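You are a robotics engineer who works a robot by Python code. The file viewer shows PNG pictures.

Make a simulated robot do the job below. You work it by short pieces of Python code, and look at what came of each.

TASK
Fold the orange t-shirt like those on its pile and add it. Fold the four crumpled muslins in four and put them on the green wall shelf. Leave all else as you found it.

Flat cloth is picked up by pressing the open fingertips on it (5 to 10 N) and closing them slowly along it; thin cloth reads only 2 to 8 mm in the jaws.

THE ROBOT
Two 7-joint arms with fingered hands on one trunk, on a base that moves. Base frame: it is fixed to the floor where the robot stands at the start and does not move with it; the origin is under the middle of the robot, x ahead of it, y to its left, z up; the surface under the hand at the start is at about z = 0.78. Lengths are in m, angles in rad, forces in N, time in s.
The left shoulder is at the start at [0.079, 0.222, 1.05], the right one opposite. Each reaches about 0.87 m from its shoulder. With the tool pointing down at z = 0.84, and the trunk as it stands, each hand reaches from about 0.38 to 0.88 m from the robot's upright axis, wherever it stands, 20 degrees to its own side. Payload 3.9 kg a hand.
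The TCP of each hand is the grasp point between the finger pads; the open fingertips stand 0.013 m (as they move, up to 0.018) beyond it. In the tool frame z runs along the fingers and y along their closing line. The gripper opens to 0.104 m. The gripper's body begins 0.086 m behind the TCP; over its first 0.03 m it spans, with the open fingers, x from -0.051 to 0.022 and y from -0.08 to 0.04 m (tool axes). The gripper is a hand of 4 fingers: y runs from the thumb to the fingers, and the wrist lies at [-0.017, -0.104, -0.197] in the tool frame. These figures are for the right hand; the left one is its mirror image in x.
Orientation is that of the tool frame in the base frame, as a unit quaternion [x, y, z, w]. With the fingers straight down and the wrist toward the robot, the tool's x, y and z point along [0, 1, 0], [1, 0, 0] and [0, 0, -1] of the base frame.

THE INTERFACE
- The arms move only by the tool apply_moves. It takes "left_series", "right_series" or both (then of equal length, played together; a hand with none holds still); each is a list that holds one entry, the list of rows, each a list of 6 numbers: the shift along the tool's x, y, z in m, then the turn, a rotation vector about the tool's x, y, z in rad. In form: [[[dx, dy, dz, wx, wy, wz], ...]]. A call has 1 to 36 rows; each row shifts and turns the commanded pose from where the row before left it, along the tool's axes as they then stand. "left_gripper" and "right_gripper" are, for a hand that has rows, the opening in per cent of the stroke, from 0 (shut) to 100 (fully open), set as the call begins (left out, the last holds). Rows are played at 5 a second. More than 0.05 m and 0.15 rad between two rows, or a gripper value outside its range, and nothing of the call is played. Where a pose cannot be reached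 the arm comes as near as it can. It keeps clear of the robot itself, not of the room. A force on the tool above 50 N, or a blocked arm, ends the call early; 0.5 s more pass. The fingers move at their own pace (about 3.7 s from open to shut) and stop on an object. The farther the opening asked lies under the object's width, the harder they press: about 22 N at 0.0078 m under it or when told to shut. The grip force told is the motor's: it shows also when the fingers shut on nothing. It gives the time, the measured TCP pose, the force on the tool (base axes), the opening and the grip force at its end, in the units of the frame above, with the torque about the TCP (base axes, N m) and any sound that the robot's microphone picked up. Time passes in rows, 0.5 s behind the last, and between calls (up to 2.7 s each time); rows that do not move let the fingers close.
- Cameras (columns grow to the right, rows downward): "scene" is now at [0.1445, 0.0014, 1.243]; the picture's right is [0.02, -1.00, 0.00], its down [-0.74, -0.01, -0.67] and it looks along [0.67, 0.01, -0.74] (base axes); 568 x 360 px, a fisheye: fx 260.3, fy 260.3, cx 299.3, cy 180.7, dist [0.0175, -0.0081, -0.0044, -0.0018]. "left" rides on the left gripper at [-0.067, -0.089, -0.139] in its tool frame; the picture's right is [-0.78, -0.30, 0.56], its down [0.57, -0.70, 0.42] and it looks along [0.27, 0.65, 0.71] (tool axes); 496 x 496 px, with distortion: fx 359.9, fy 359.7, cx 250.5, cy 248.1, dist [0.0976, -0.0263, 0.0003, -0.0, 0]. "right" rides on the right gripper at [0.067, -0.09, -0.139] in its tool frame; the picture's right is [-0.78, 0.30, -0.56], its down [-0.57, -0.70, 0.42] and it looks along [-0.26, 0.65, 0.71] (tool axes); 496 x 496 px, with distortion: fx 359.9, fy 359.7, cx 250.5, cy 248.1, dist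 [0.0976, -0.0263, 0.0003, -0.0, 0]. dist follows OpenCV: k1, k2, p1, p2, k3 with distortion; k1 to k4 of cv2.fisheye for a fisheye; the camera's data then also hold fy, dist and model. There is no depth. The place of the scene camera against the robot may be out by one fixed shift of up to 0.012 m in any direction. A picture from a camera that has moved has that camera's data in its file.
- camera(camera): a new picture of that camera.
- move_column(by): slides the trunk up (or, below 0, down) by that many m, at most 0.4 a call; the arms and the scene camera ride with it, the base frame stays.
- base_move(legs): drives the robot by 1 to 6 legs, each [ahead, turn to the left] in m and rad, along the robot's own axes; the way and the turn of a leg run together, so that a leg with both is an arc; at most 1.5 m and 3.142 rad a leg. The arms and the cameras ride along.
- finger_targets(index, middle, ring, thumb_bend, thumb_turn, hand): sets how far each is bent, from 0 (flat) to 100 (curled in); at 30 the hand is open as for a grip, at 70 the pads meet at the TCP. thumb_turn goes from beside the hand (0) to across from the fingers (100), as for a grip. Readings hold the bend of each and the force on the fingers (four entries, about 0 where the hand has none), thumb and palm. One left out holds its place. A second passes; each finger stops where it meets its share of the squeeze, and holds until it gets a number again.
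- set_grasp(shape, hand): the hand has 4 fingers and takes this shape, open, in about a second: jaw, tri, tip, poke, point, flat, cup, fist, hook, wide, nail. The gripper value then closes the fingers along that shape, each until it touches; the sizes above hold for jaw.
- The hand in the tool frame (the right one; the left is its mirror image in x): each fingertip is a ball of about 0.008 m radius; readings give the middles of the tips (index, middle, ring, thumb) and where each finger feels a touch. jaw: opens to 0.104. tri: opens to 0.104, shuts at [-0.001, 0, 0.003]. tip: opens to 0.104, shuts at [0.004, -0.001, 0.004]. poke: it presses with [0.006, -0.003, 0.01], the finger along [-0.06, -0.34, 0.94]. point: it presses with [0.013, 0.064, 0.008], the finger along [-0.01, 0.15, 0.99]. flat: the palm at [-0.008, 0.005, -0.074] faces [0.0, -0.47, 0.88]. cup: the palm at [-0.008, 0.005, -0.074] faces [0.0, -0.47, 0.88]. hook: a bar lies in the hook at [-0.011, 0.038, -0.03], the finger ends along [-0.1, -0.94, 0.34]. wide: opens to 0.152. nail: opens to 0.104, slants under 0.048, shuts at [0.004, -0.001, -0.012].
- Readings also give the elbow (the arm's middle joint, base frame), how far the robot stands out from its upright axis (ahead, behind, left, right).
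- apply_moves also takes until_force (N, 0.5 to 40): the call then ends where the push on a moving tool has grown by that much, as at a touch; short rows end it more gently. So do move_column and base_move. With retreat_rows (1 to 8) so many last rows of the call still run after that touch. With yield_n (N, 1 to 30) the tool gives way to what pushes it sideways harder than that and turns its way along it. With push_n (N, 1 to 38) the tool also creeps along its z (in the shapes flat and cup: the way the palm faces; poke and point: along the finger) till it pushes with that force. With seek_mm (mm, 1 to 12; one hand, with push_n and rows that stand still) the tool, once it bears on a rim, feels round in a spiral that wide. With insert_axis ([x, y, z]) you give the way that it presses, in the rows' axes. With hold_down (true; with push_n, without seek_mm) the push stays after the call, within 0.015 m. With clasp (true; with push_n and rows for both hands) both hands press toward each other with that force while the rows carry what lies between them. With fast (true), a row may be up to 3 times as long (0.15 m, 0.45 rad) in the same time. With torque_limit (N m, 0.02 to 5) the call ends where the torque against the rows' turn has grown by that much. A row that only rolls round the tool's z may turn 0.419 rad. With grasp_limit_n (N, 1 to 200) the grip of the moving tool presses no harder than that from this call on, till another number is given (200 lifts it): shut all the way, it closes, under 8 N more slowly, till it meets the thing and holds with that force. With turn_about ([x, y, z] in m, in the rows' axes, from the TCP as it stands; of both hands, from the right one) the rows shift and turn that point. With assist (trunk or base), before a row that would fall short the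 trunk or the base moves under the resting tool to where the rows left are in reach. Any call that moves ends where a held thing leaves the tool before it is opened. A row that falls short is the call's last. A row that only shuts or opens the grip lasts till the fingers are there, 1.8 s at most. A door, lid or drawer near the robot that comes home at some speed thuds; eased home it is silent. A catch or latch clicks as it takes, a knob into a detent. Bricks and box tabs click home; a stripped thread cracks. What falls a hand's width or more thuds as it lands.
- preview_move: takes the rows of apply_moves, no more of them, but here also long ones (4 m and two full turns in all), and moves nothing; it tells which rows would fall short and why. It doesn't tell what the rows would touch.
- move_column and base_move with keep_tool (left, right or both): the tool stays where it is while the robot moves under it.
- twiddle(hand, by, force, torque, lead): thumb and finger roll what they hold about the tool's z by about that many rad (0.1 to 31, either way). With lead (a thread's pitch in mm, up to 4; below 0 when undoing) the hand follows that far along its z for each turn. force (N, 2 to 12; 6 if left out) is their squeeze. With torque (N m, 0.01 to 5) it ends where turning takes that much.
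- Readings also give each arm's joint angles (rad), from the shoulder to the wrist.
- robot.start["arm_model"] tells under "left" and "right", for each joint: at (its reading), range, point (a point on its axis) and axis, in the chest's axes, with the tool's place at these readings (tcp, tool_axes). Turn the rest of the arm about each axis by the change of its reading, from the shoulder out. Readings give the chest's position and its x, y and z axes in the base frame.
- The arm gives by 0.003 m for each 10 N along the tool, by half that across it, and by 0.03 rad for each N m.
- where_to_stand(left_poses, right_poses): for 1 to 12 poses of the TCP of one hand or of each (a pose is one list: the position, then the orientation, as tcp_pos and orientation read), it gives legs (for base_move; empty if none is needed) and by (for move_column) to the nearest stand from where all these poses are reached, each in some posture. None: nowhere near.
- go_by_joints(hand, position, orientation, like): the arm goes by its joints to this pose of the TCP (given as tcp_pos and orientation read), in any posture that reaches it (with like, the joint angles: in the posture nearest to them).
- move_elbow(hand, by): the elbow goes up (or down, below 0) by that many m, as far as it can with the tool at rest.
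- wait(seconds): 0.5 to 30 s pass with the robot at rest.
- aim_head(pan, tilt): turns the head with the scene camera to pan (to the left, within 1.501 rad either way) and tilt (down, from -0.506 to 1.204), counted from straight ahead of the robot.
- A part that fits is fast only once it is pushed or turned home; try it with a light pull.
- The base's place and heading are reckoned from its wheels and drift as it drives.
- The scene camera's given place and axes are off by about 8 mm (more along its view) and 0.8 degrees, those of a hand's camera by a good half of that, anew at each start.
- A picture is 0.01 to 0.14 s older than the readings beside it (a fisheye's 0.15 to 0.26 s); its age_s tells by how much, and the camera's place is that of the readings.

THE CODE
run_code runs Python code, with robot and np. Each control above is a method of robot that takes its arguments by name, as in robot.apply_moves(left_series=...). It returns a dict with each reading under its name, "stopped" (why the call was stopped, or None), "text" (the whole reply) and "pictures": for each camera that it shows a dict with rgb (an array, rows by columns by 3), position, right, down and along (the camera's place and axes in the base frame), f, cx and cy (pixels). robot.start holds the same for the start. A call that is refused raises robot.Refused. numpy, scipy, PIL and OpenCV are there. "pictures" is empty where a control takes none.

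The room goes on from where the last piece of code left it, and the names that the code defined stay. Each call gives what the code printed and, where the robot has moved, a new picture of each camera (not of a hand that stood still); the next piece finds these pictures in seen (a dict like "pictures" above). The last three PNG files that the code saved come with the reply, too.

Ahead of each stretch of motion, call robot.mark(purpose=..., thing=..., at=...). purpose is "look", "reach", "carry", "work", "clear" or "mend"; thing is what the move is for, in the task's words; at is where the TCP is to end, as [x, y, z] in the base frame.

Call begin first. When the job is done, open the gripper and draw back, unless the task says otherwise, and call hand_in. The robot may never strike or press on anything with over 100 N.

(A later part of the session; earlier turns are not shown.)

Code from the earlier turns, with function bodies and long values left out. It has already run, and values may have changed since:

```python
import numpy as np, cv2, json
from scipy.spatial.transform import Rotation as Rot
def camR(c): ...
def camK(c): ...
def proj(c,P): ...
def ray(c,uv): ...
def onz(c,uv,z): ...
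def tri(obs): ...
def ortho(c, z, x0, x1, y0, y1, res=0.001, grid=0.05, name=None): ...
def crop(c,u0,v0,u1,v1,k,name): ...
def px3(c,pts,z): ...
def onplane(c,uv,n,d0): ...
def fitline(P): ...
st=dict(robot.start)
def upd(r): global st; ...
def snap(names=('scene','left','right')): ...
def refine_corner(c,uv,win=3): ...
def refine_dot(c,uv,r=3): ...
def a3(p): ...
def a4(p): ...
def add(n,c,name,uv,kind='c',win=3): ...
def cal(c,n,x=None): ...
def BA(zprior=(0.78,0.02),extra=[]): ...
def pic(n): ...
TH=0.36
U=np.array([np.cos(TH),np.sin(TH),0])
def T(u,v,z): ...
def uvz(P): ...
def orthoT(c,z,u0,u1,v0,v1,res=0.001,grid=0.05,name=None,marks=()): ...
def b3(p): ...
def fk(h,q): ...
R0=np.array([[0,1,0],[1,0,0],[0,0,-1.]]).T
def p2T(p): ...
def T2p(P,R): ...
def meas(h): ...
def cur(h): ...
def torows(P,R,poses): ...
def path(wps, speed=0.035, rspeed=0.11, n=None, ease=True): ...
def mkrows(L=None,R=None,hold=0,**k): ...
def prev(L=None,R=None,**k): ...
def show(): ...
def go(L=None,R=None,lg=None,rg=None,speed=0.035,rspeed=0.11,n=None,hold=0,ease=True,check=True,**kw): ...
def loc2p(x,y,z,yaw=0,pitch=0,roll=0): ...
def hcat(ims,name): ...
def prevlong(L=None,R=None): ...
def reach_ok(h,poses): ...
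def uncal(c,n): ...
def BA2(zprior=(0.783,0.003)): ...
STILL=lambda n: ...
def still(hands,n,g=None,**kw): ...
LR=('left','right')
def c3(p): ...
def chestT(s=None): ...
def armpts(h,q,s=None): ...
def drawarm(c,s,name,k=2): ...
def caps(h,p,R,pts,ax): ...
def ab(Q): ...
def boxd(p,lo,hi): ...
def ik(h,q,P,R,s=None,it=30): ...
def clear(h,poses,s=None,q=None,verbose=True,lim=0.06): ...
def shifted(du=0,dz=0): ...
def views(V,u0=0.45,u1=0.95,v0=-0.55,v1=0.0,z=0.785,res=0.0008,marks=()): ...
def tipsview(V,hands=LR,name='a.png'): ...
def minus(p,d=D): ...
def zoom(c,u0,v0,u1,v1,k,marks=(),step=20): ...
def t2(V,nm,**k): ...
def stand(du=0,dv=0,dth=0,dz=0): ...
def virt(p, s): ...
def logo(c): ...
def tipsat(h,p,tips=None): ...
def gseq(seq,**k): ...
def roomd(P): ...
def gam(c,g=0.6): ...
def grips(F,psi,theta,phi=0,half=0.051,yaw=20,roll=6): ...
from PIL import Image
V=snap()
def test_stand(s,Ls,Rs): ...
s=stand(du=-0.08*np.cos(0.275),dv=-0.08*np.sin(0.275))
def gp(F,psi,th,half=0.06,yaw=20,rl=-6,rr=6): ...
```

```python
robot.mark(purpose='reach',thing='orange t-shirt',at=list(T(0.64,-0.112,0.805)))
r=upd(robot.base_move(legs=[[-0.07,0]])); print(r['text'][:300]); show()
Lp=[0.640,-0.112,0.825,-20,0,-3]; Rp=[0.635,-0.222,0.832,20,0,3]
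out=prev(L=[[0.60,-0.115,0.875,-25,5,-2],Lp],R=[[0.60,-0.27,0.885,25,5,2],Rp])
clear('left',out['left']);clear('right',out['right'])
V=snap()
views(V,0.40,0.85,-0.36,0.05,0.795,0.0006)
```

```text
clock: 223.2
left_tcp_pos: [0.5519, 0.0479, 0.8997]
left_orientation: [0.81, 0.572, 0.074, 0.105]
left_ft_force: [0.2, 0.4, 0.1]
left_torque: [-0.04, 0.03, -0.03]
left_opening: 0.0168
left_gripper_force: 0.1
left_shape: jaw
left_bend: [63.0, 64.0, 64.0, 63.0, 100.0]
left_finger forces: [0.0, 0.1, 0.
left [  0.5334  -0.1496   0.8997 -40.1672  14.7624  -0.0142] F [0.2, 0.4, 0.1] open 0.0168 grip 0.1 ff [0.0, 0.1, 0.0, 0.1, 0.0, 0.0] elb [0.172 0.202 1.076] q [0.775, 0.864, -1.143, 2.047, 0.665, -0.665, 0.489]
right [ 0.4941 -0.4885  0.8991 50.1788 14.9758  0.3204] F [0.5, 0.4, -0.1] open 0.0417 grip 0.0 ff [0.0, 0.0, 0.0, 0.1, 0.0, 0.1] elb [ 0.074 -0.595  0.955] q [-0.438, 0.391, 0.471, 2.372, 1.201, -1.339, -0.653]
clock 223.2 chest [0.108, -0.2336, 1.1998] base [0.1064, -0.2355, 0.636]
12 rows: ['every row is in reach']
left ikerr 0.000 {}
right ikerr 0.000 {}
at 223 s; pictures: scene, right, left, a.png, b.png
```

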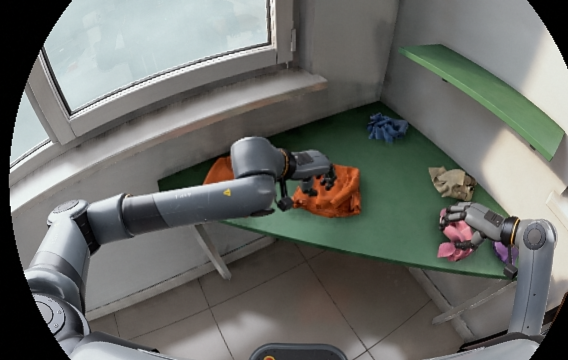

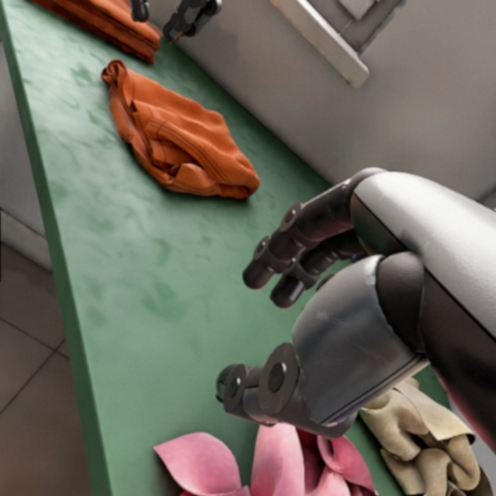

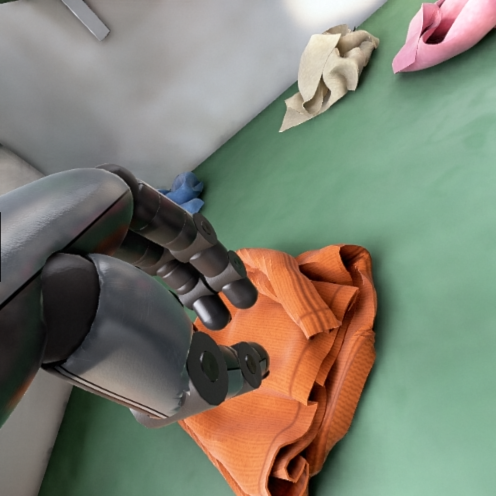

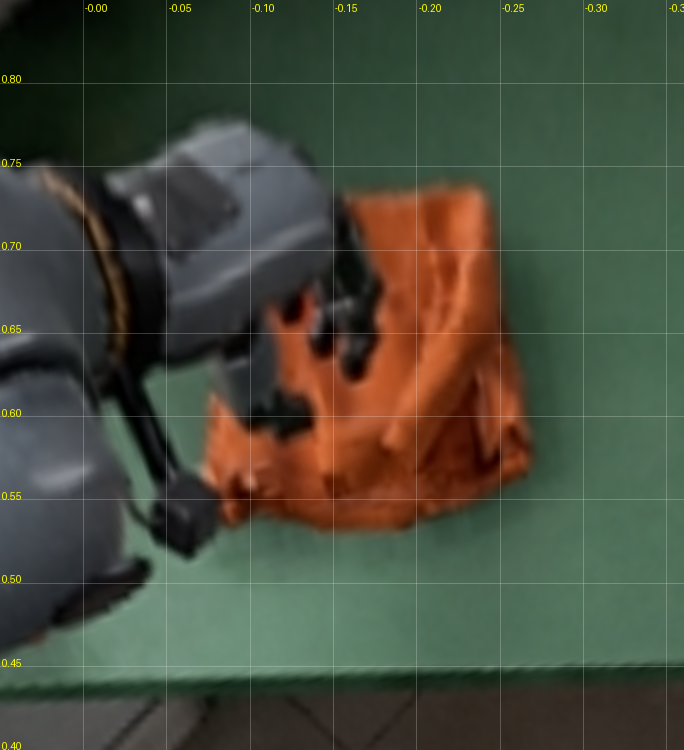

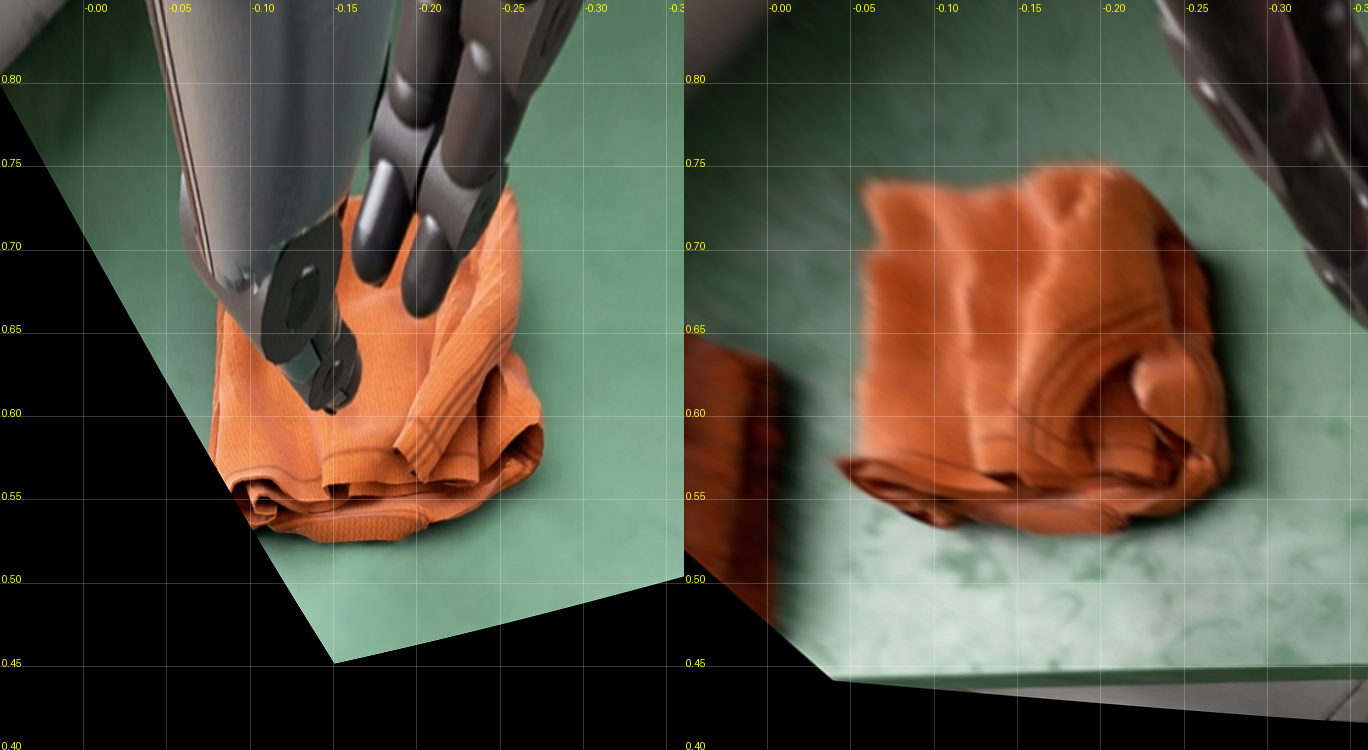

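```python
Lp=[0.637,-0.113,0.822,-20,0,-3]; Rp=[0.637,-0.220,0.826,20,0,3]
r=go(L=[[0.60,-0.115,0.872,-25,5,-2],Lp],R=[[0.60,-0.265,0.882,25,5,2],Rp],lg=35,rg=35)
r=go(L=[[0.637,-0.113,0.802,-20,0,-3]],R=[[0.637,-0.220,0.804,20,0,3]],n=4,ease=False,until_force=4); show()
V=snap()
hcat([Image.fromarray(V['left']['rgb']).resize((744,744)),Image.fromarray(V['right']['rgb']).resize((744,744))],'a.png')
```

```text
left [  0.6372  -0.1125   0.8024 -20.1323   0.3116  -2.9182] F [-0.3, 0.2, 1.9] open 0.0359 grip 0.0 ff [0.1, 0.1, 0.0, 0.0, 0.0, 0.0] elb [0.247 0.119 1.058] q [0.92, 0.503, -1.196, 1.395, 0.764, -0.782, 0.571]
right [ 0.637  -0.2193  0.8057 20.0787  0.3504  2.8076] F [0.8, 0.2, 2.0] open 0.0352 grip 0.1 ff [0.1, 0.0, 0.0, 0.1, 0.1, 0.1] elb [ 0.262 -0.466  0.932] q [0.271, 0.215, -0.4, 1.667, 0.077, -1.203, 0.463]
clock 227.5 chest [0.106, -0.2348, 1.2] base [0.1064, -0.2355, 0.636]
at 227 s; pictures: scene, right, left, a.png
```

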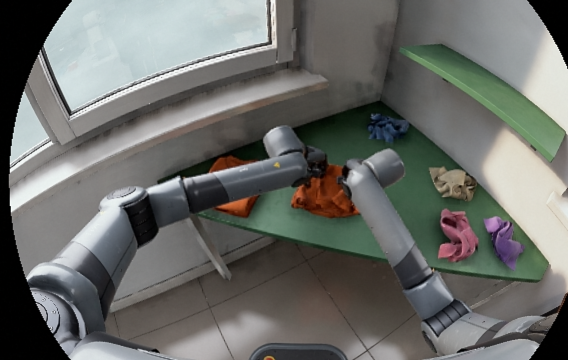

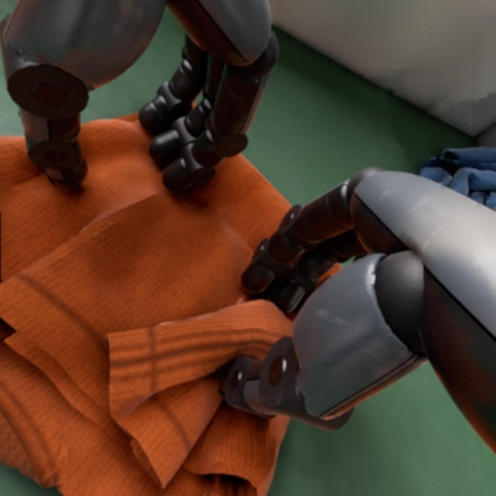

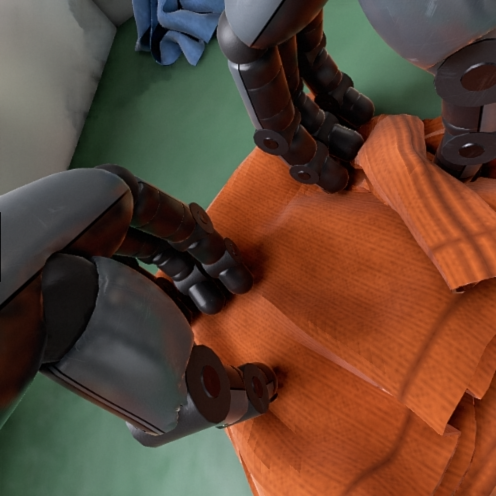

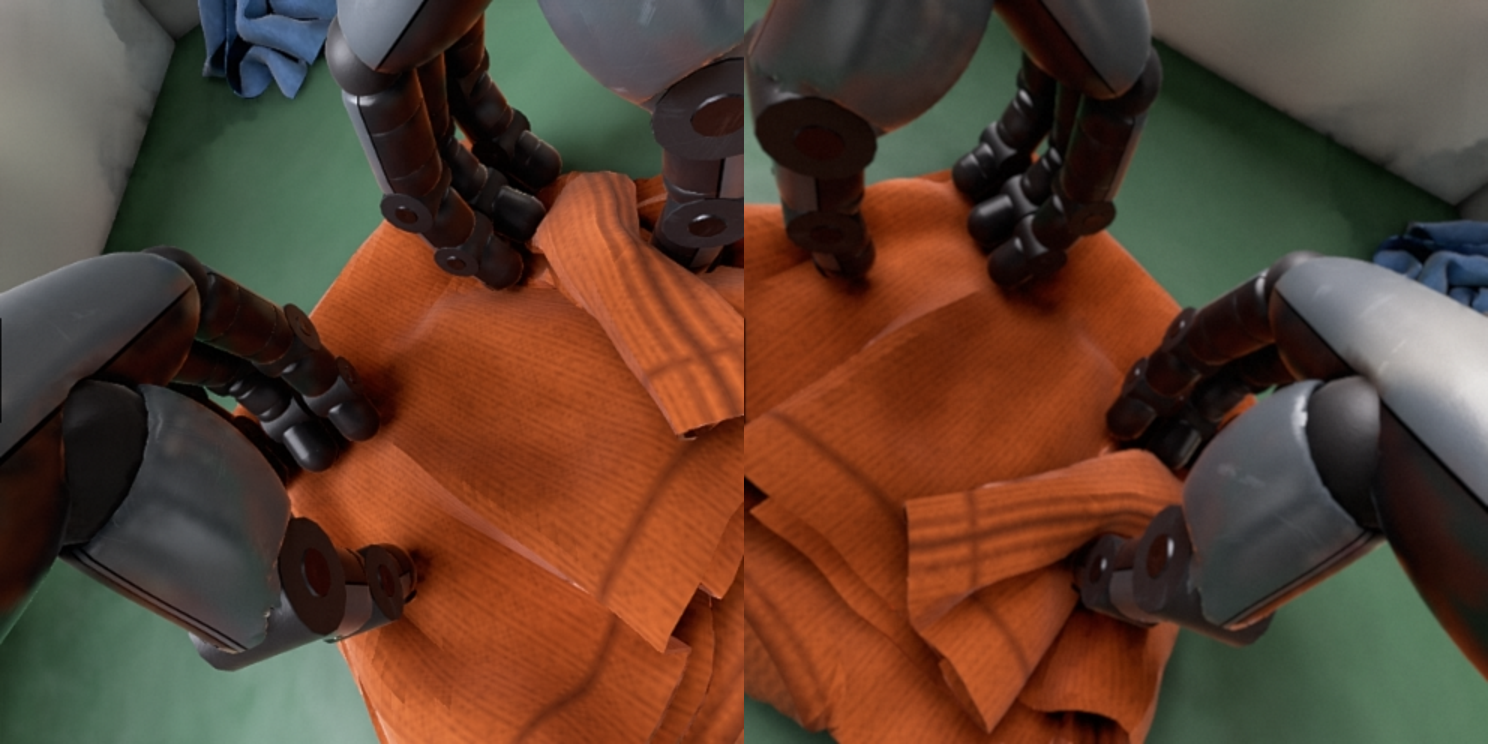

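```python
robot.mark(purpose='work',thing='orange t-shirt',at=list(T(0.495,-0.113,0.802)))
L1=[[0.495,-0.113,0.8015,-20,0,-3]];R1=[[0.495,-0.220,0.8035,20,0,3]]
r=go(L=L1,R=R1,speed=0.02); show()
V=snap()
hcat([Image.fromarray(V['left']['rgb']).resize((744,744)),Image.fromarray(V['right']['rgb']).resize((744,744))],'a.png')
zoom(V['scene'],260,160,400,280,7).save('b.png')
```

```text
left [  0.495   -0.1132   0.8026 -19.7373  -0.1056  -3.1612] F [0.6, 0.4, 1.9] open 0.0365 grip 0.2 ff [0.0, 0.1, 0.0, 0.0, 0.0, 0.1] elb [0.154 0.186 1.036] q [0.639, 0.785, -1.196, 1.969, 0.45, -0.922, 0.824]
right [ 0.4944 -0.2205  0.8047 19.9339  0.0511  3.1778] F [0.9, 0.4, 2.6] open 0.0348 grip 0.1 ff [0.1, 0.0, 0.1, 0.0, 0.1, 0.0] elb [ 0.148 -0.496  0.913] q [-0.11, 0.204, -0.581, 2.07, -0.162, -1.281, 0.548]
clock 230.0 chest [0.1061, -0.2347, 1.2] base [0.1064, -0.2355, 0.636]
at 230 s; pictures: scene, right, left, a.png, b.png
```

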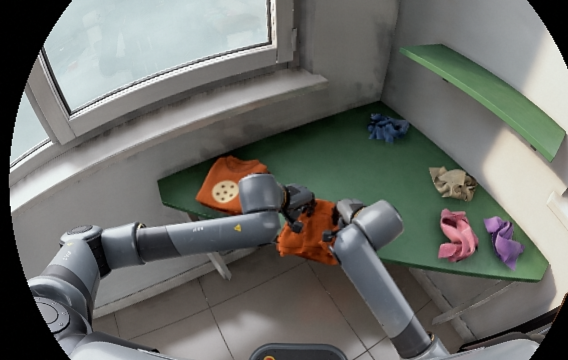

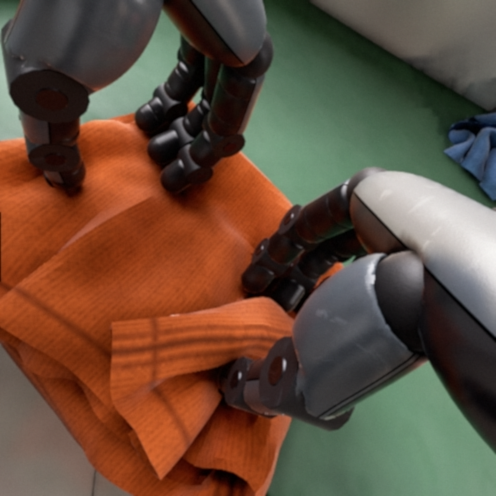

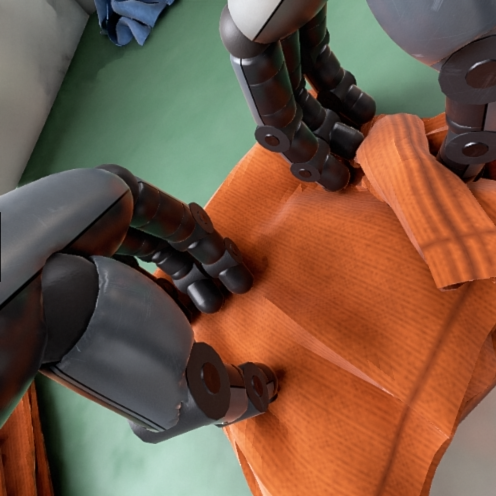

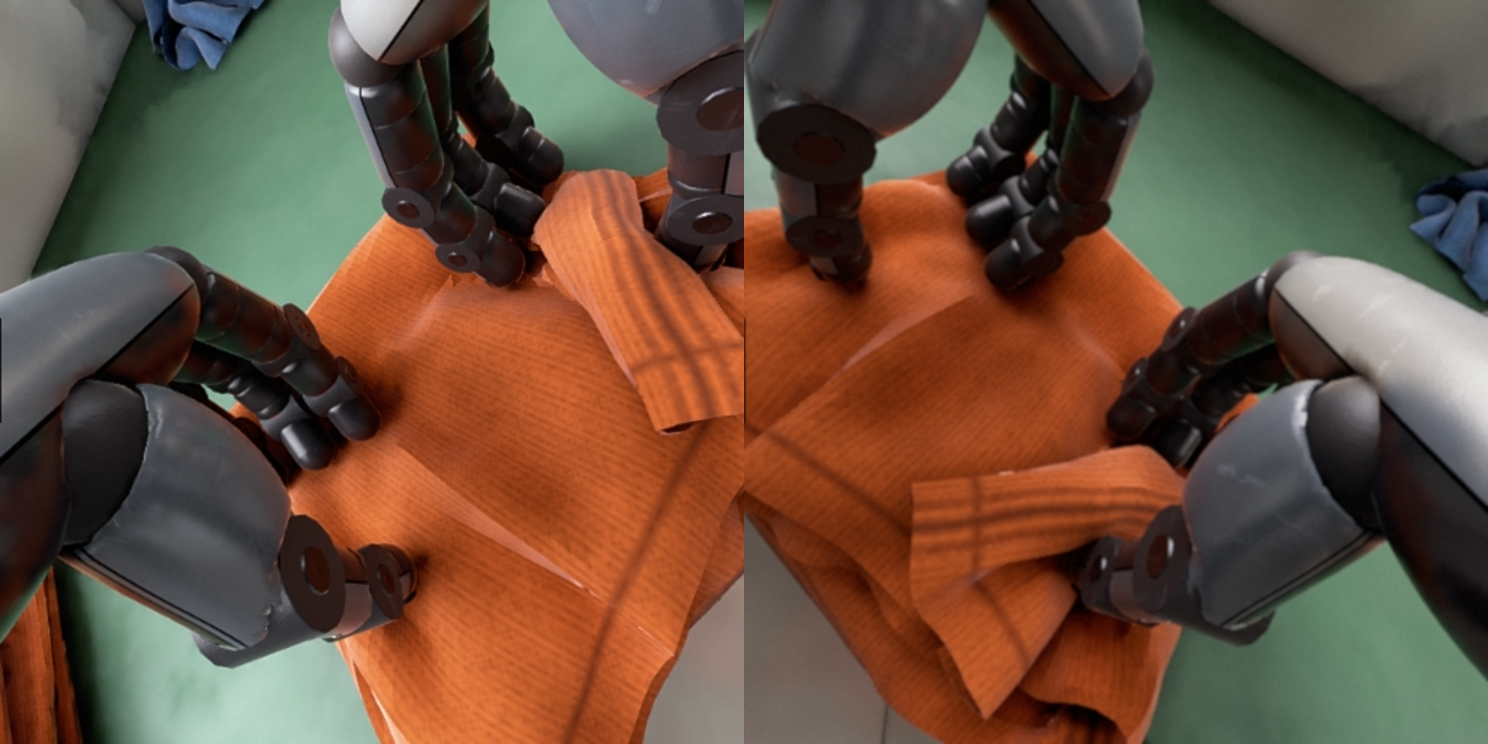

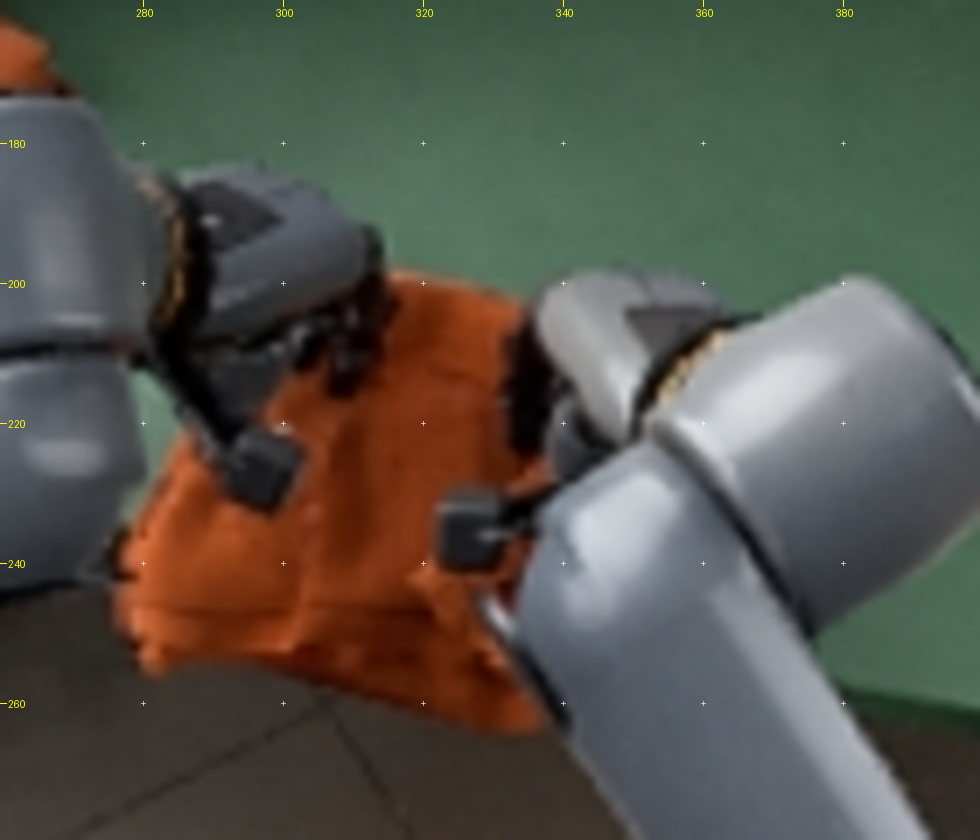

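```python
for th,ue,ze,yaw in [(60,0.37,0.80,20),(65,0.36,0.79,25),(75,0.36,0.78,25),(50,0.37,0.80,20)]:
    seq=[((0.49,-0.167,0.84),0,5),((0.41,-0.167,0.86),0,th*0.55),((ue,-0.167,ze),0,th),((0.425,-0.167,0.785),0,th)]
    Ls,Rs=gseq(seq,half=0.055,yaw=yaw)
    print(th,ue,np.round(Ls[-1],2),np.round(Rs[-1],2))
    out=prev(L=Ls,R=Rs); clear('left',out['left']);clear('right',out['right'])
```

```text
60 0.37 [  0.42  -0.11   0.78 -36.05  54.47  24.64] [  0.42  -0.22   0.78  36.05  54.47 -24.64]
14 rows: ['every row is in reach']
left ikerr 0.000 {}
right ikerr 0.000 {}
65 0.36 [  0.42  -0.11   0.78 -47.81  55.22  36.19] [  0.42  -0.22   0.78  47.81  55.22 -36.19]
15 rows: ['every row is in reach']
left ikerr 0.000 {}
right ikerr 0.000 {}
75 0.36 [  0.42  -0.11   0.78 -60.97  61.1   51.62] [  0.42  -0.22   0.78  60.97  61.1  -51.62]
17 rows: ['every row is in reach']
left ikerr 0.000 {}
right ikerr 0.000 {}
50 0.37 [  0.42  -0.11   0.78 -29.52  46.04  16.18] [  0.42  -0.22   0.78  29.52  46.04 -16.18]
12 rows: ['every row is in reach']
left ikerr 0.000 {}
right ikerr 0.000 {}
at 230 s; pictures: scene
```

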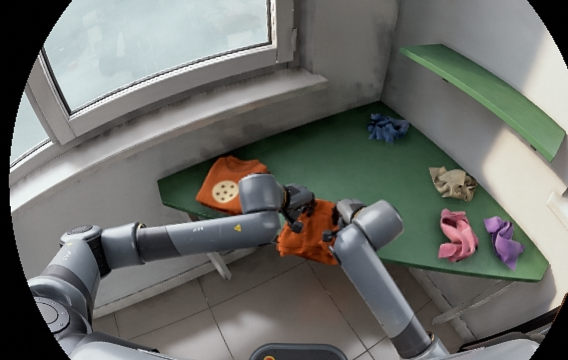

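```python
def grips2(F,psi,theta,half=0.055,yl=15,yr=12,rl=3,rr=20):
    Rp=Rot.from_euler('ZY',[np.radians(psi)+TH,-np.radians(theta)]).as_matrix(); out={}
    for h,sg,yw,ro in(('left',1,yl,rl),('right',-1,yr,rr)):
        R=Rp@Rot.from_euler('XZ',[np.radians(-sg*ro),np.radians(-sg*yw)]).as_matrix()@R0
        out[h]=T2p(T(*F)+Rp@np.array([0,sg*half,0]),R)
    return out
def gseq2(seq,**k):
    G=[grips2(*x,**k) for x in seq]; return [g['left'] for g in G],[g['right'] for g in G]
Ls,Rs=gseq2([((0.41,-0.167,0.865),0,32),((0.355,-0.167,0.805),0,58)])
Ls=[[0.492,-0.113,0.838,-19,3,-3]]+Ls; Rs=[[0.492,-0.221,0.842,19,3,4]]+Rs
print(np.round(Ls,2),np.round(Rs,2))
out=prev(L=Ls,R=Rs); clear('left',out['left']);clear('right',out['right'])
for h in LR: 
    print(h,np.round(tipsat(h,out[h][-1]),3)); P,R=p2T(out[h][-1]); print(np.round(uvz(P+R@np.array([-0.067 if h=='left' else 0.067,-0.089,-0.139])),3))
```

```text
[[  0.49  -0.11   0.84 -19.     3.    -3.  ]
 [  0.41  -0.11   0.86 -17.66  31.56   6.35]
 [  0.35  -0.11   0.8  -27.32  55.72  20.01]] [[ 0.49 -0.22  0.84 19.    3.    4.  ]
 [ 0.41 -0.22  0.86 13.86 35.36 12.29]
 [ 0.35 -0.22  0.8  23.1  60.13  0.11]]
13 rows: ['every row is in reach']
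left ikerr 0.000 {}
right ikerr 0.000 {}
left [[ 0.37  -0.128  0.822]
 [ 0.373 -0.108  0.827]
 [ 0.374 -0.088  0.833]
 [ 0.344 -0.105  0.782]]
[ 0.181 -0.146  0.792]
right [[ 0.367 -0.207  0.825]
 [ 0.374 -0.225  0.825]
 [ 0.38  -0.246  0.828]
 [ 0.344 -0.227  0.781]]
[ 0.177 -0.225  0.797]
at 230 s; pictures: scene
```

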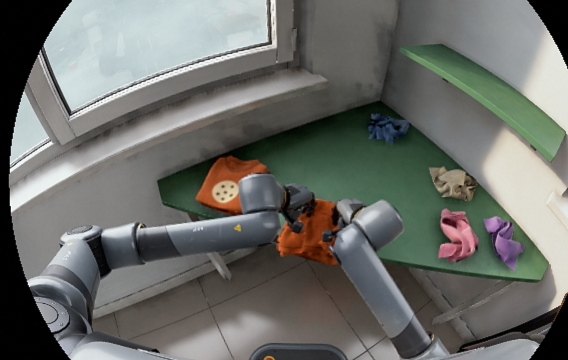

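```python
robot.mark(purpose='reach',thing='orange t-shirt',at=list(T(0.425,-0.112,0.785)))
r=go(L=Ls,R=Rs,lg=62,rg=62); show()
V=snap()
hcat([Image.fromarray(V['left']['rgb']).resize((744,744)),Image.fromarray(V['right']['rgb']).resize((744,744))],'a.png')
zoom(V['scene'],250,170,390,290,7).save('b.png')
```

```text
left [  0.3548  -0.1123   0.8044 -27.654   55.4514  20.4367] F [0.4, 0.4, 0.4] open 0.0641 grip 0.1 ff [0.0, 0.0, 0.0, 0.0, 0.0, 0.0] elb [-0.055  0.167  0.995] q [-0.14, 0.874, -1.052, 1.84, -2.037, -0.82, 2.293]
right [ 0.3556 -0.2217  0.8046 23.3149 59.759   0.2569] F [0.8, 0.1, -0.2] open 0.0663 grip 0.1 ff [0.0, 0.0, 0.1, 0.1, 0.0, 0.0] elb [ 0.062 -0.615  0.971] q [-0.48, 0.588, -0.86, 1.787, -2.199, -0.951, 2.374]
clock 233.8 chest [0.1063, -0.2345, 1.2] base [0.1064, -0.2355, 0.636]
at 234 s; pictures: scene, right, left, a.png, b.png
```

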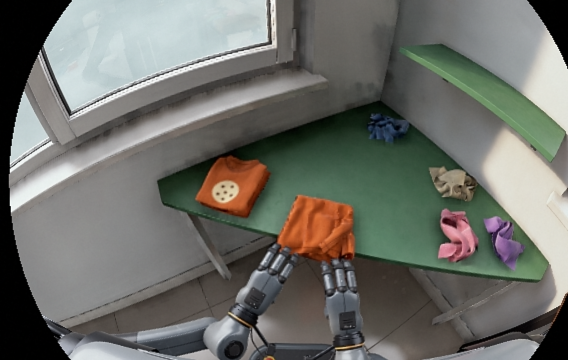

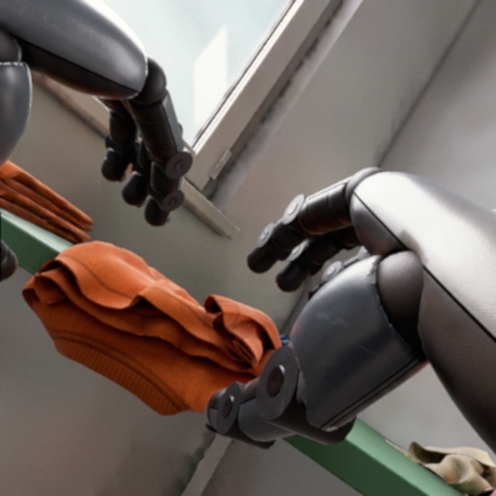

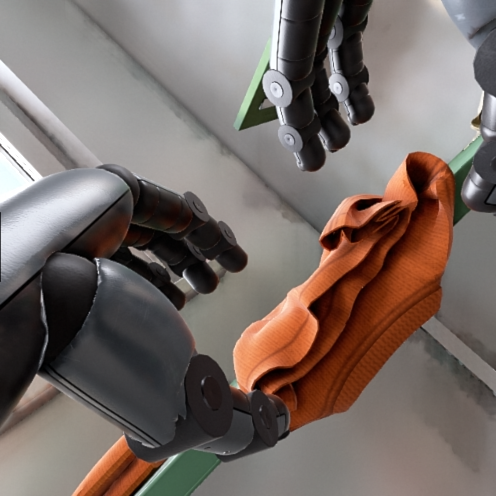

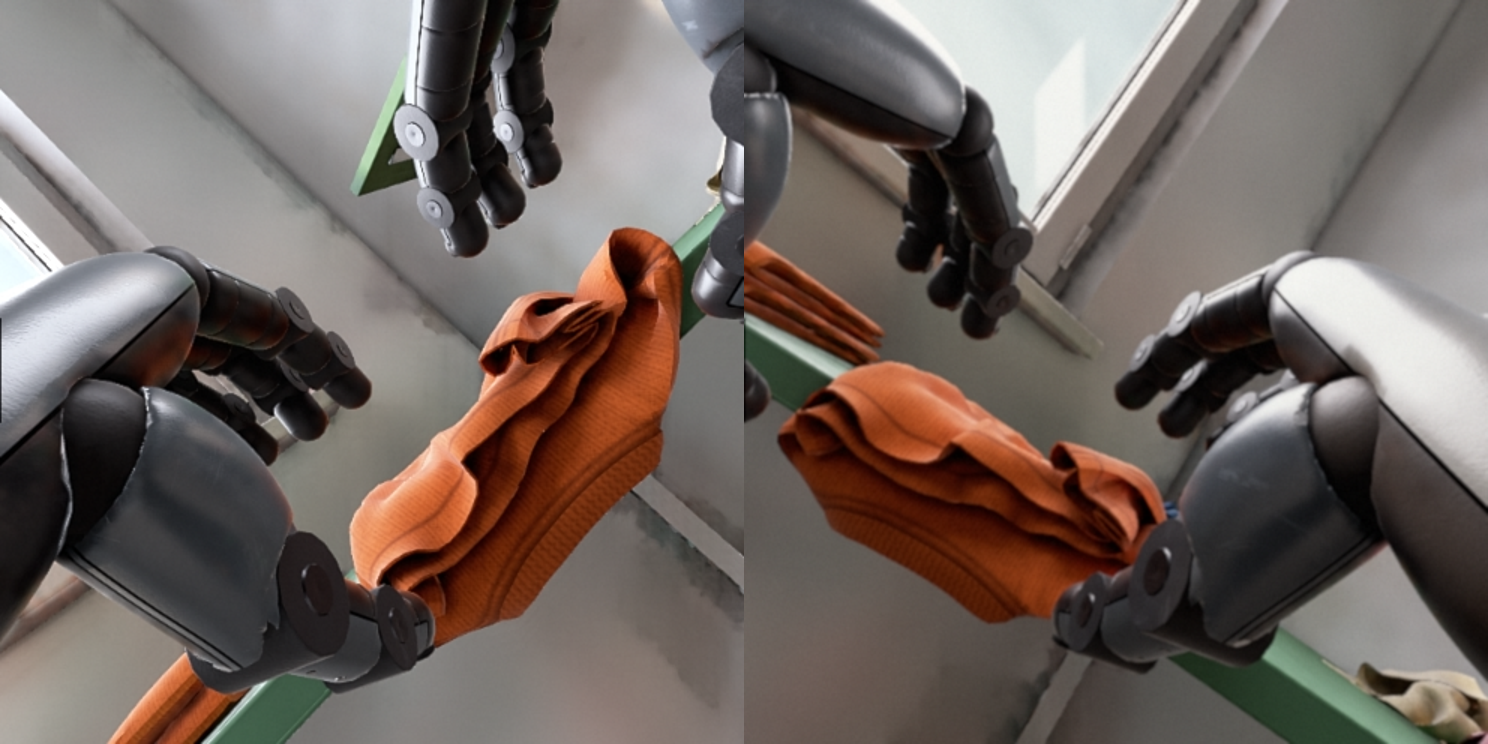

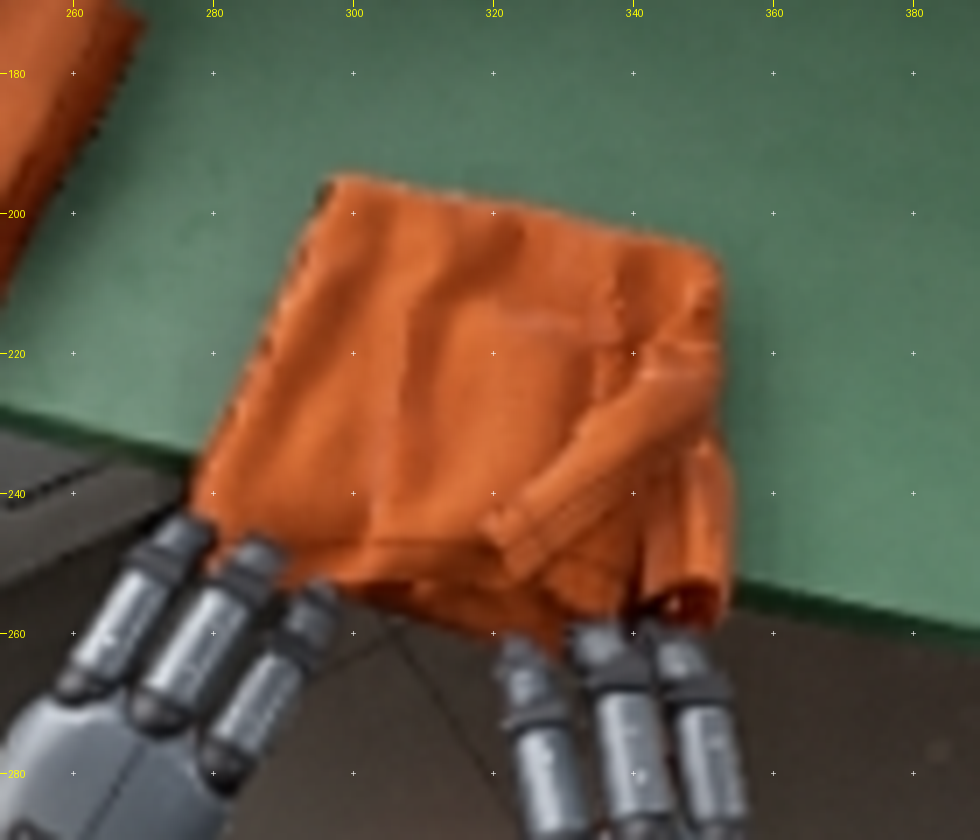

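```python
t2(V,'collar1',left=(345,411),right=(57,349))
t2(V,'collar2',left=(440,312),right=(167,415))
t2(V,'pleat',left=(309,310),right=(139,295))
t2(V,'flap',left=(321,240),right=(206,303))
t2(V,'flap',left=(321,240),scene=(319,244))
t2(V,'ear',left=(412,153),scene=(345,254))
t2(V,'hem corner R',left=(417,202),right=(256,363))
t2(V,'hem left',left=(252,390),right=(36,276))
for nm,c,p in [('L shoulder','right',(23,293)),('L sh low','right',(38,318)),('R shoulder low','left',(453,235)),('R sh','left',(441,285))]:
    print(nm,[np.round(uvz(onplane(V[c],p,T(u,0,0),U)),3) if False else None for u in (0.41,)])
hcat([zoom(V['left'],210,130,496,460,2.6),zoom(V['right'],0,200,320,460,2.6)],'a.png')
```

```text
collar1 [ 0.4308 -0.1122  0.7236] [[np.float64(4.1), np.float64(3.3)], [np.float64(2.6), np.float64(-4.1)]]
collar2 [ 0.4422 -0.1998  0.7252] [[np.float64(2.3), np.float64(1.3)], [np.float64(1.1), np.float64(-2.2)]]
pleat [ 0.4129 -0.1423  0.7834] [[np.float64(3.4), np.float64(2.2)], [np.float64(1.6), np.float64(-3.4)]]
flap [ 0.4199 -0.1809  0.8062] [[np.float64(8.0), np.float64(3.9)], [np.float64(2.4), np.float64(-8.0)]]
flap [ 0.4375 -0.1824  0.8129] [[np.float64(1.5), np.float64(-1.3)], [np.float64(-0.5), np.float64(-0.2)]]
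ear [ 0.427  -0.2556  0.8111] [[np.float64(-6.0), np.float64(5.0)], [np.float64(1.4), np.float64(1.1)]]
hem corner R [ 0.4082 -0.2324  0.787 ] [[np.float64(-0.3), np.float64(-0.2)], [np.float64(-0.1), np.float64(0.3)]]
hem left [ 0.3709 -0.0986  0.771 ] [[np.float64(16.6), np.float64(7.6)], [np.float64(4.5), np.float64(-15.9)]]
L shoulder [None]
L sh low [None]
R shoulder low [None]
R sh [None]
at 234 s; pictures: a.png
```

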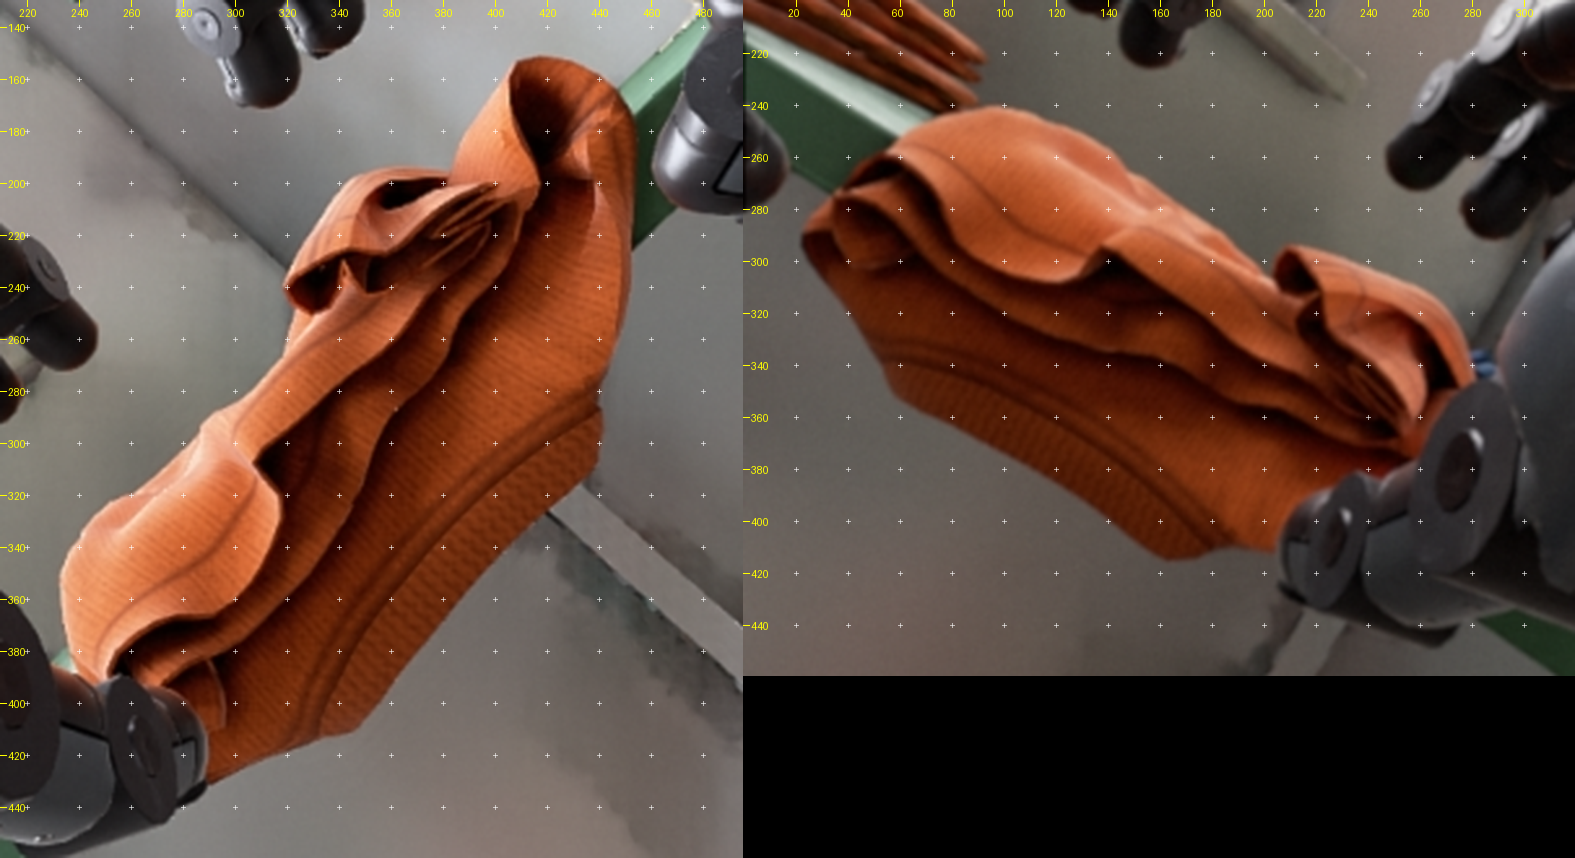

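```python
for c,p in [('right',(5,224)),('right',(52,254)),('right',(20,266)),('right',(290,440)),('right',(355,422)),('left',(455,222)),('left',(449,168)),('left',(160,466))]:
    print(c,p,np.round(uvz(onplane(V[c],[p],U,0.445)),3))
for c,p in [('right',(23,293)),('right',(38,318)),('left',(453,235)),('left',(447,265)),('left',(441,285)),('left',(290,430))]:
    print(c,p,np.round(uvz(onplane(V[c],[p],U,0.43)),3))
for p in [(255,230),(272,234),(358,253),(385,259)]:
    print(np.round(uvz(onz(V['scene'],p,0.78)),3))
def sand(u,zl,zr,th):
    g=grips2((u,-0.167,0.78),0,th,half=0.056,yl=6,yr=4,rl=10,rr=20)
    L=np.array(g['left']);R=np.array(g['right']);L[2]=zl;R[2]=zr; R[0]+=0.002
    return L,R
S=[sand(0.385,0.765,0.780,80),sand(0.464,0.764,0.779,80),sand(0.452,0.774,0.787,80),sand(0.428,0.790,0.796,78),sand(0.424,0.787,0.790,72)]
Ls=[x[0] for x in S];Rs=[x[1] for x in S]
print(np.round(Ls,3),np.round(Rs,3))
out=prev(L=Ls,R=Rs); clear('left',out['left']);clear('right',out['right'])
```

```text
right (5, 224) [[ 0.445 -0.012  0.768]]
right (52, 254) [[ 0.445 -0.057  0.768]]
right (20, 266) [[ 0.445 -0.043  0.748]]
right (290, 440) [[ 0.445 -0.28   0.756]]
right (355, 422) [[ 0.445 -0.311  0.791]]
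left (455, 222) [[ 0.445 -0.251  0.76 ]]
left (449, 168) [[ 0.445 -0.275  0.787]]
left (160, 466) [[0.445 0.013 0.783]]
right (23, 293) [[ 0.43  -0.068  0.738]]
right (38, 318) [[ 0.43  -0.088  0.73 ]]
left (453, 235) [[ 0.43  -0.238  0.757]]
left (447, 265) [[ 0.43  -0.222  0.746]]
left (441, 285) [[ 0.43 -0.21  0.74]]
left (290, 430) [[ 0.43  -0.078  0.741]]
[[ 0.443 -0.008  0.78 ]]
[[ 0.446 -0.056  0.78 ]]
[[ 0.455 -0.286  0.78 ]]
[[ 0.456 -0.36   0.78 ]]
[[  0.385  -0.111   0.765 -33.62   79.285  23.103]
 [  0.464  -0.111   0.764 -33.62   79.285  23.103]
 [  0.452  -0.111   0.774 -33.62   79.285  23.103]
 [  0.428  -0.111   0.79  -28.573  77.571  17.952]
 [  0.424  -0.111   0.787 -19.539  72.074   8.604]] [[ 0.387 -0.223  0.78  23.643 80.593 -3.315]
 [ 0.466 -0.223  0.779 23.643 80.593 -3.315]
 [ 0.454 -0.223  0.787 23.643 80.593 -3.315]
 [ 0.43  -0.223  0.796 19.602 78.732  0.793]
 [ 0.426 -0.223  0.79  12.928 72.962  7.667]]
11 rows: ['every row is in reach']
left ikerr 0.000 {'table': (0.042, 'finger', 6)}
right ikerr 0.000 {'table': (0.037, 'thumb', 7)}
at 234 s; pictures: scene
```

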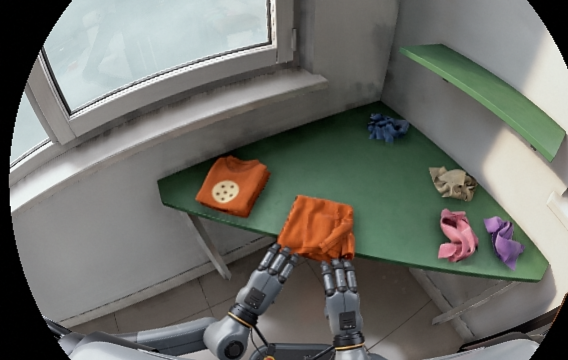

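```python
A=sand(0.375,0.772,0.785,76);B=sand(0.41,0.764,0.779,80)
r=go(L=[A[0],B[0]],R=[A[1],B[1]],lg=100,rg=100,n=8); show()
for h in LR: print(h,np.round(tipsat(h,cur(h)),3))
V=snap()
hcat([Image.fromarray(V['left']['rgb']).resize((744,744)),Image.fromarray(V['right']['rgb']).resize((744,744))],'a.png')
```

```text
left [  0.4103  -0.1116   0.7652 -32.4855  79.1433  21.9456] F [0.8, 0.3, 0.8] open 0.1011 grip 0.1 ff [0.0, 0.1, 0.0, 0.1, 0.0, 0.1] elb [0.034 0.117 0.944] q [0.115, 0.567, -1.129, 1.203, -2.328, -1.299, 2.805]
right [ 0.4118 -0.2236  0.7789 22.7352 80.4657 -2.6735] F [0.8, -0.2, 0.1] open 0.1024 grip 0.0 ff [0.0, 0.1, 0.0, 0.0, 0.0, 0.0] elb [ 0.122 -0.558  0.929] q [-0.225, 0.414, -0.834, 1.306, -2.402, -1.346, 2.639]
clock 235.8 chest [0.1062, -0.2348, 1.1996] base [0.1064, -0.2355, 0.636]
left [[ 0.419 -0.13   0.822]
 [ 0.425 -0.108  0.824]
 [ 0.428 -0.084  0.826]
 [ 0.402 -0.106  0.704]]
right [[ 0.42  -0.208  0.832]
 [ 0.429 -0.229  0.837]
 [ 0.433 -0.252  0.838]
 [ 0.404 -0.227  0.719]]
at 236 s; pictures: scene, right, left, a.png
```

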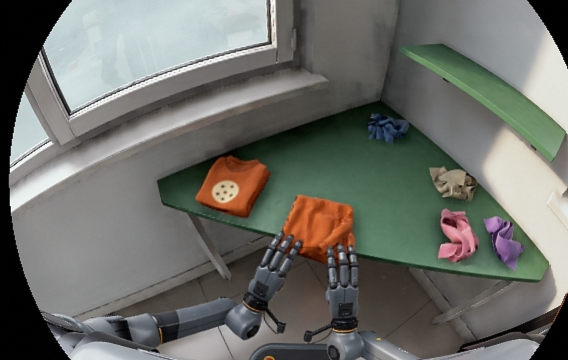

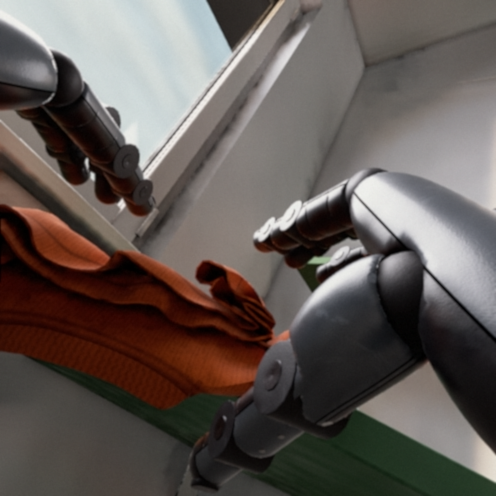

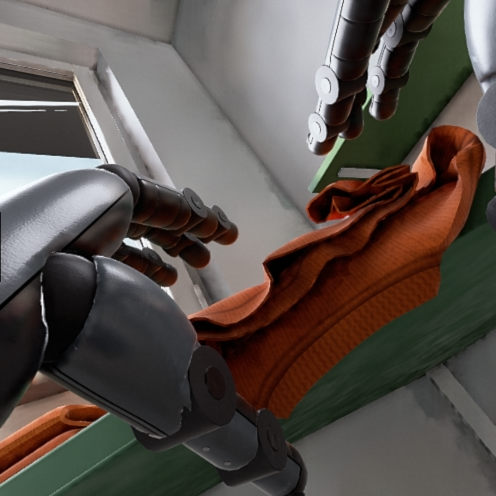

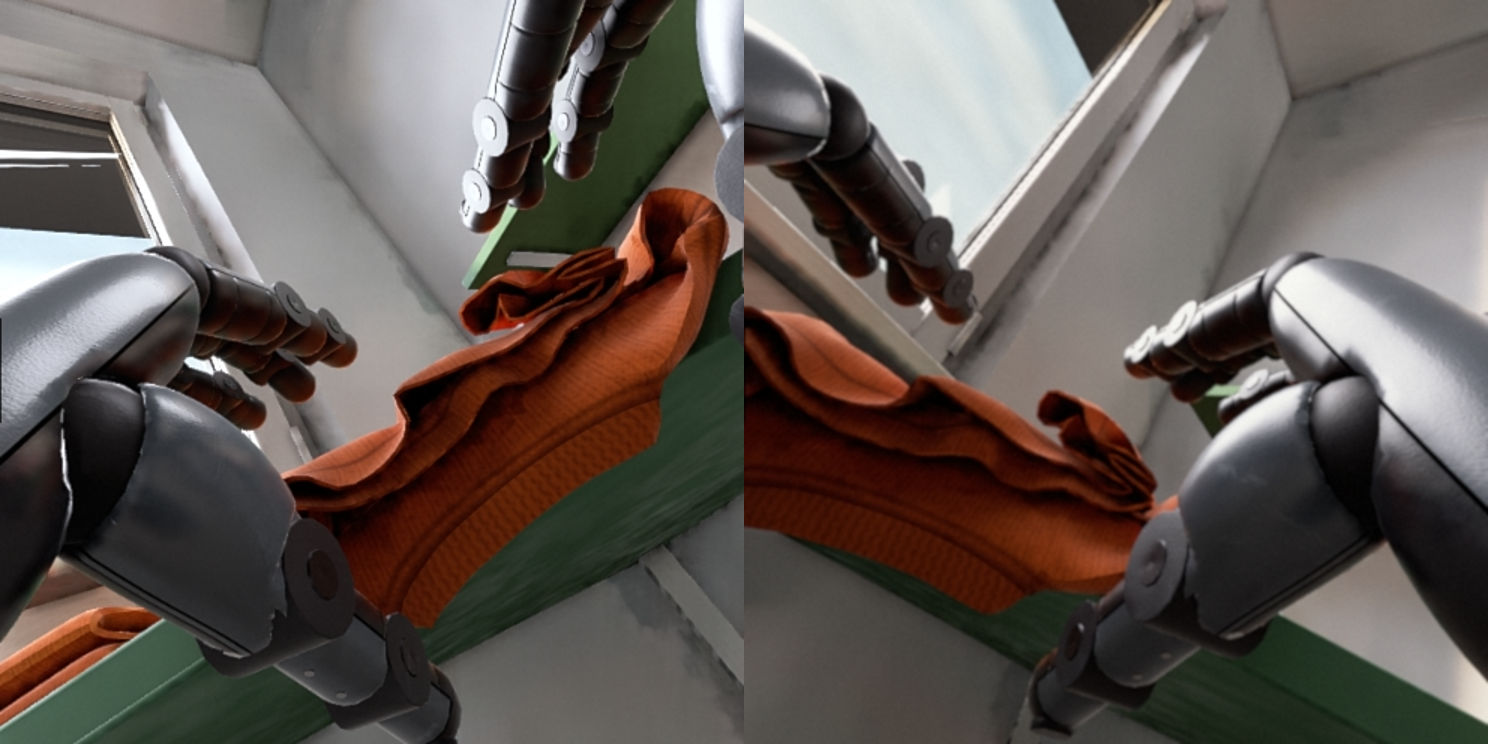

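```python
t2(V,'collar2',left=(438,295),right=(166,408))
t2(V,'collar2 seam',left=(440,256),right=(203,393))
for u in (0.43,0.44):
    print(np.round(uvz(onplane(V['left'],[(288,418)],U,u)),3),np.round(uvz(onplane(V['right'],[(0,351),(235,395),(255,385)],U,u)),3))
# thumb joint positions in tool frame: right thumb seen by own cam (assume x=0)
for h,pts in (('left',[(271,440),(216,383)]),('right',[(221,425),(272,374)])):
    P,R=meas(h); 
    for p in pts:
        Q=onplane(V[h],[p],R[:,0],(P+R[:,0]*(-0.011 if h=='left' else 0.011))@R[:,0])[0]; print(h,np.round(R.T@(Q-P),3),np.round(uvz(Q),3))
```

```text
collar2 [ 0.4312 -0.2006  0.7331] [[np.float64(4.7), np.float64(3.2)], [np.float64(1.3), np.float64(-5.3)]]
collar2 seam [ 0.4288 -0.2131  0.7464] [[np.float64(5.8), np.float64(3.5)], [np.float64(1.0), np.float64(-6.3)]]
[[ 0.43  -0.111  0.724]] [[ 0.43  -0.121  0.722]
 [ 0.43  -0.229  0.75 ]
 [ 0.43  -0.236  0.759]]
[[ 0.44  -0.109  0.726]] [[ 0.44  -0.117  0.722]
 [ 0.44  -0.23   0.752]
 [ 0.44  -0.238  0.761]]
left [-0.011 -0.054 -0.019] [ 0.381 -0.114  0.715]
left [-0.011 -0.038 -0.043] [ 0.361 -0.111  0.735]
right [ 0.011 -0.053 -0.021] [ 0.381 -0.224  0.73 ]
right [ 0.011 -0.038 -0.045] [ 0.361 -0.231  0.749]
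at 236 s; pictures: none, as the robot has not moved
```

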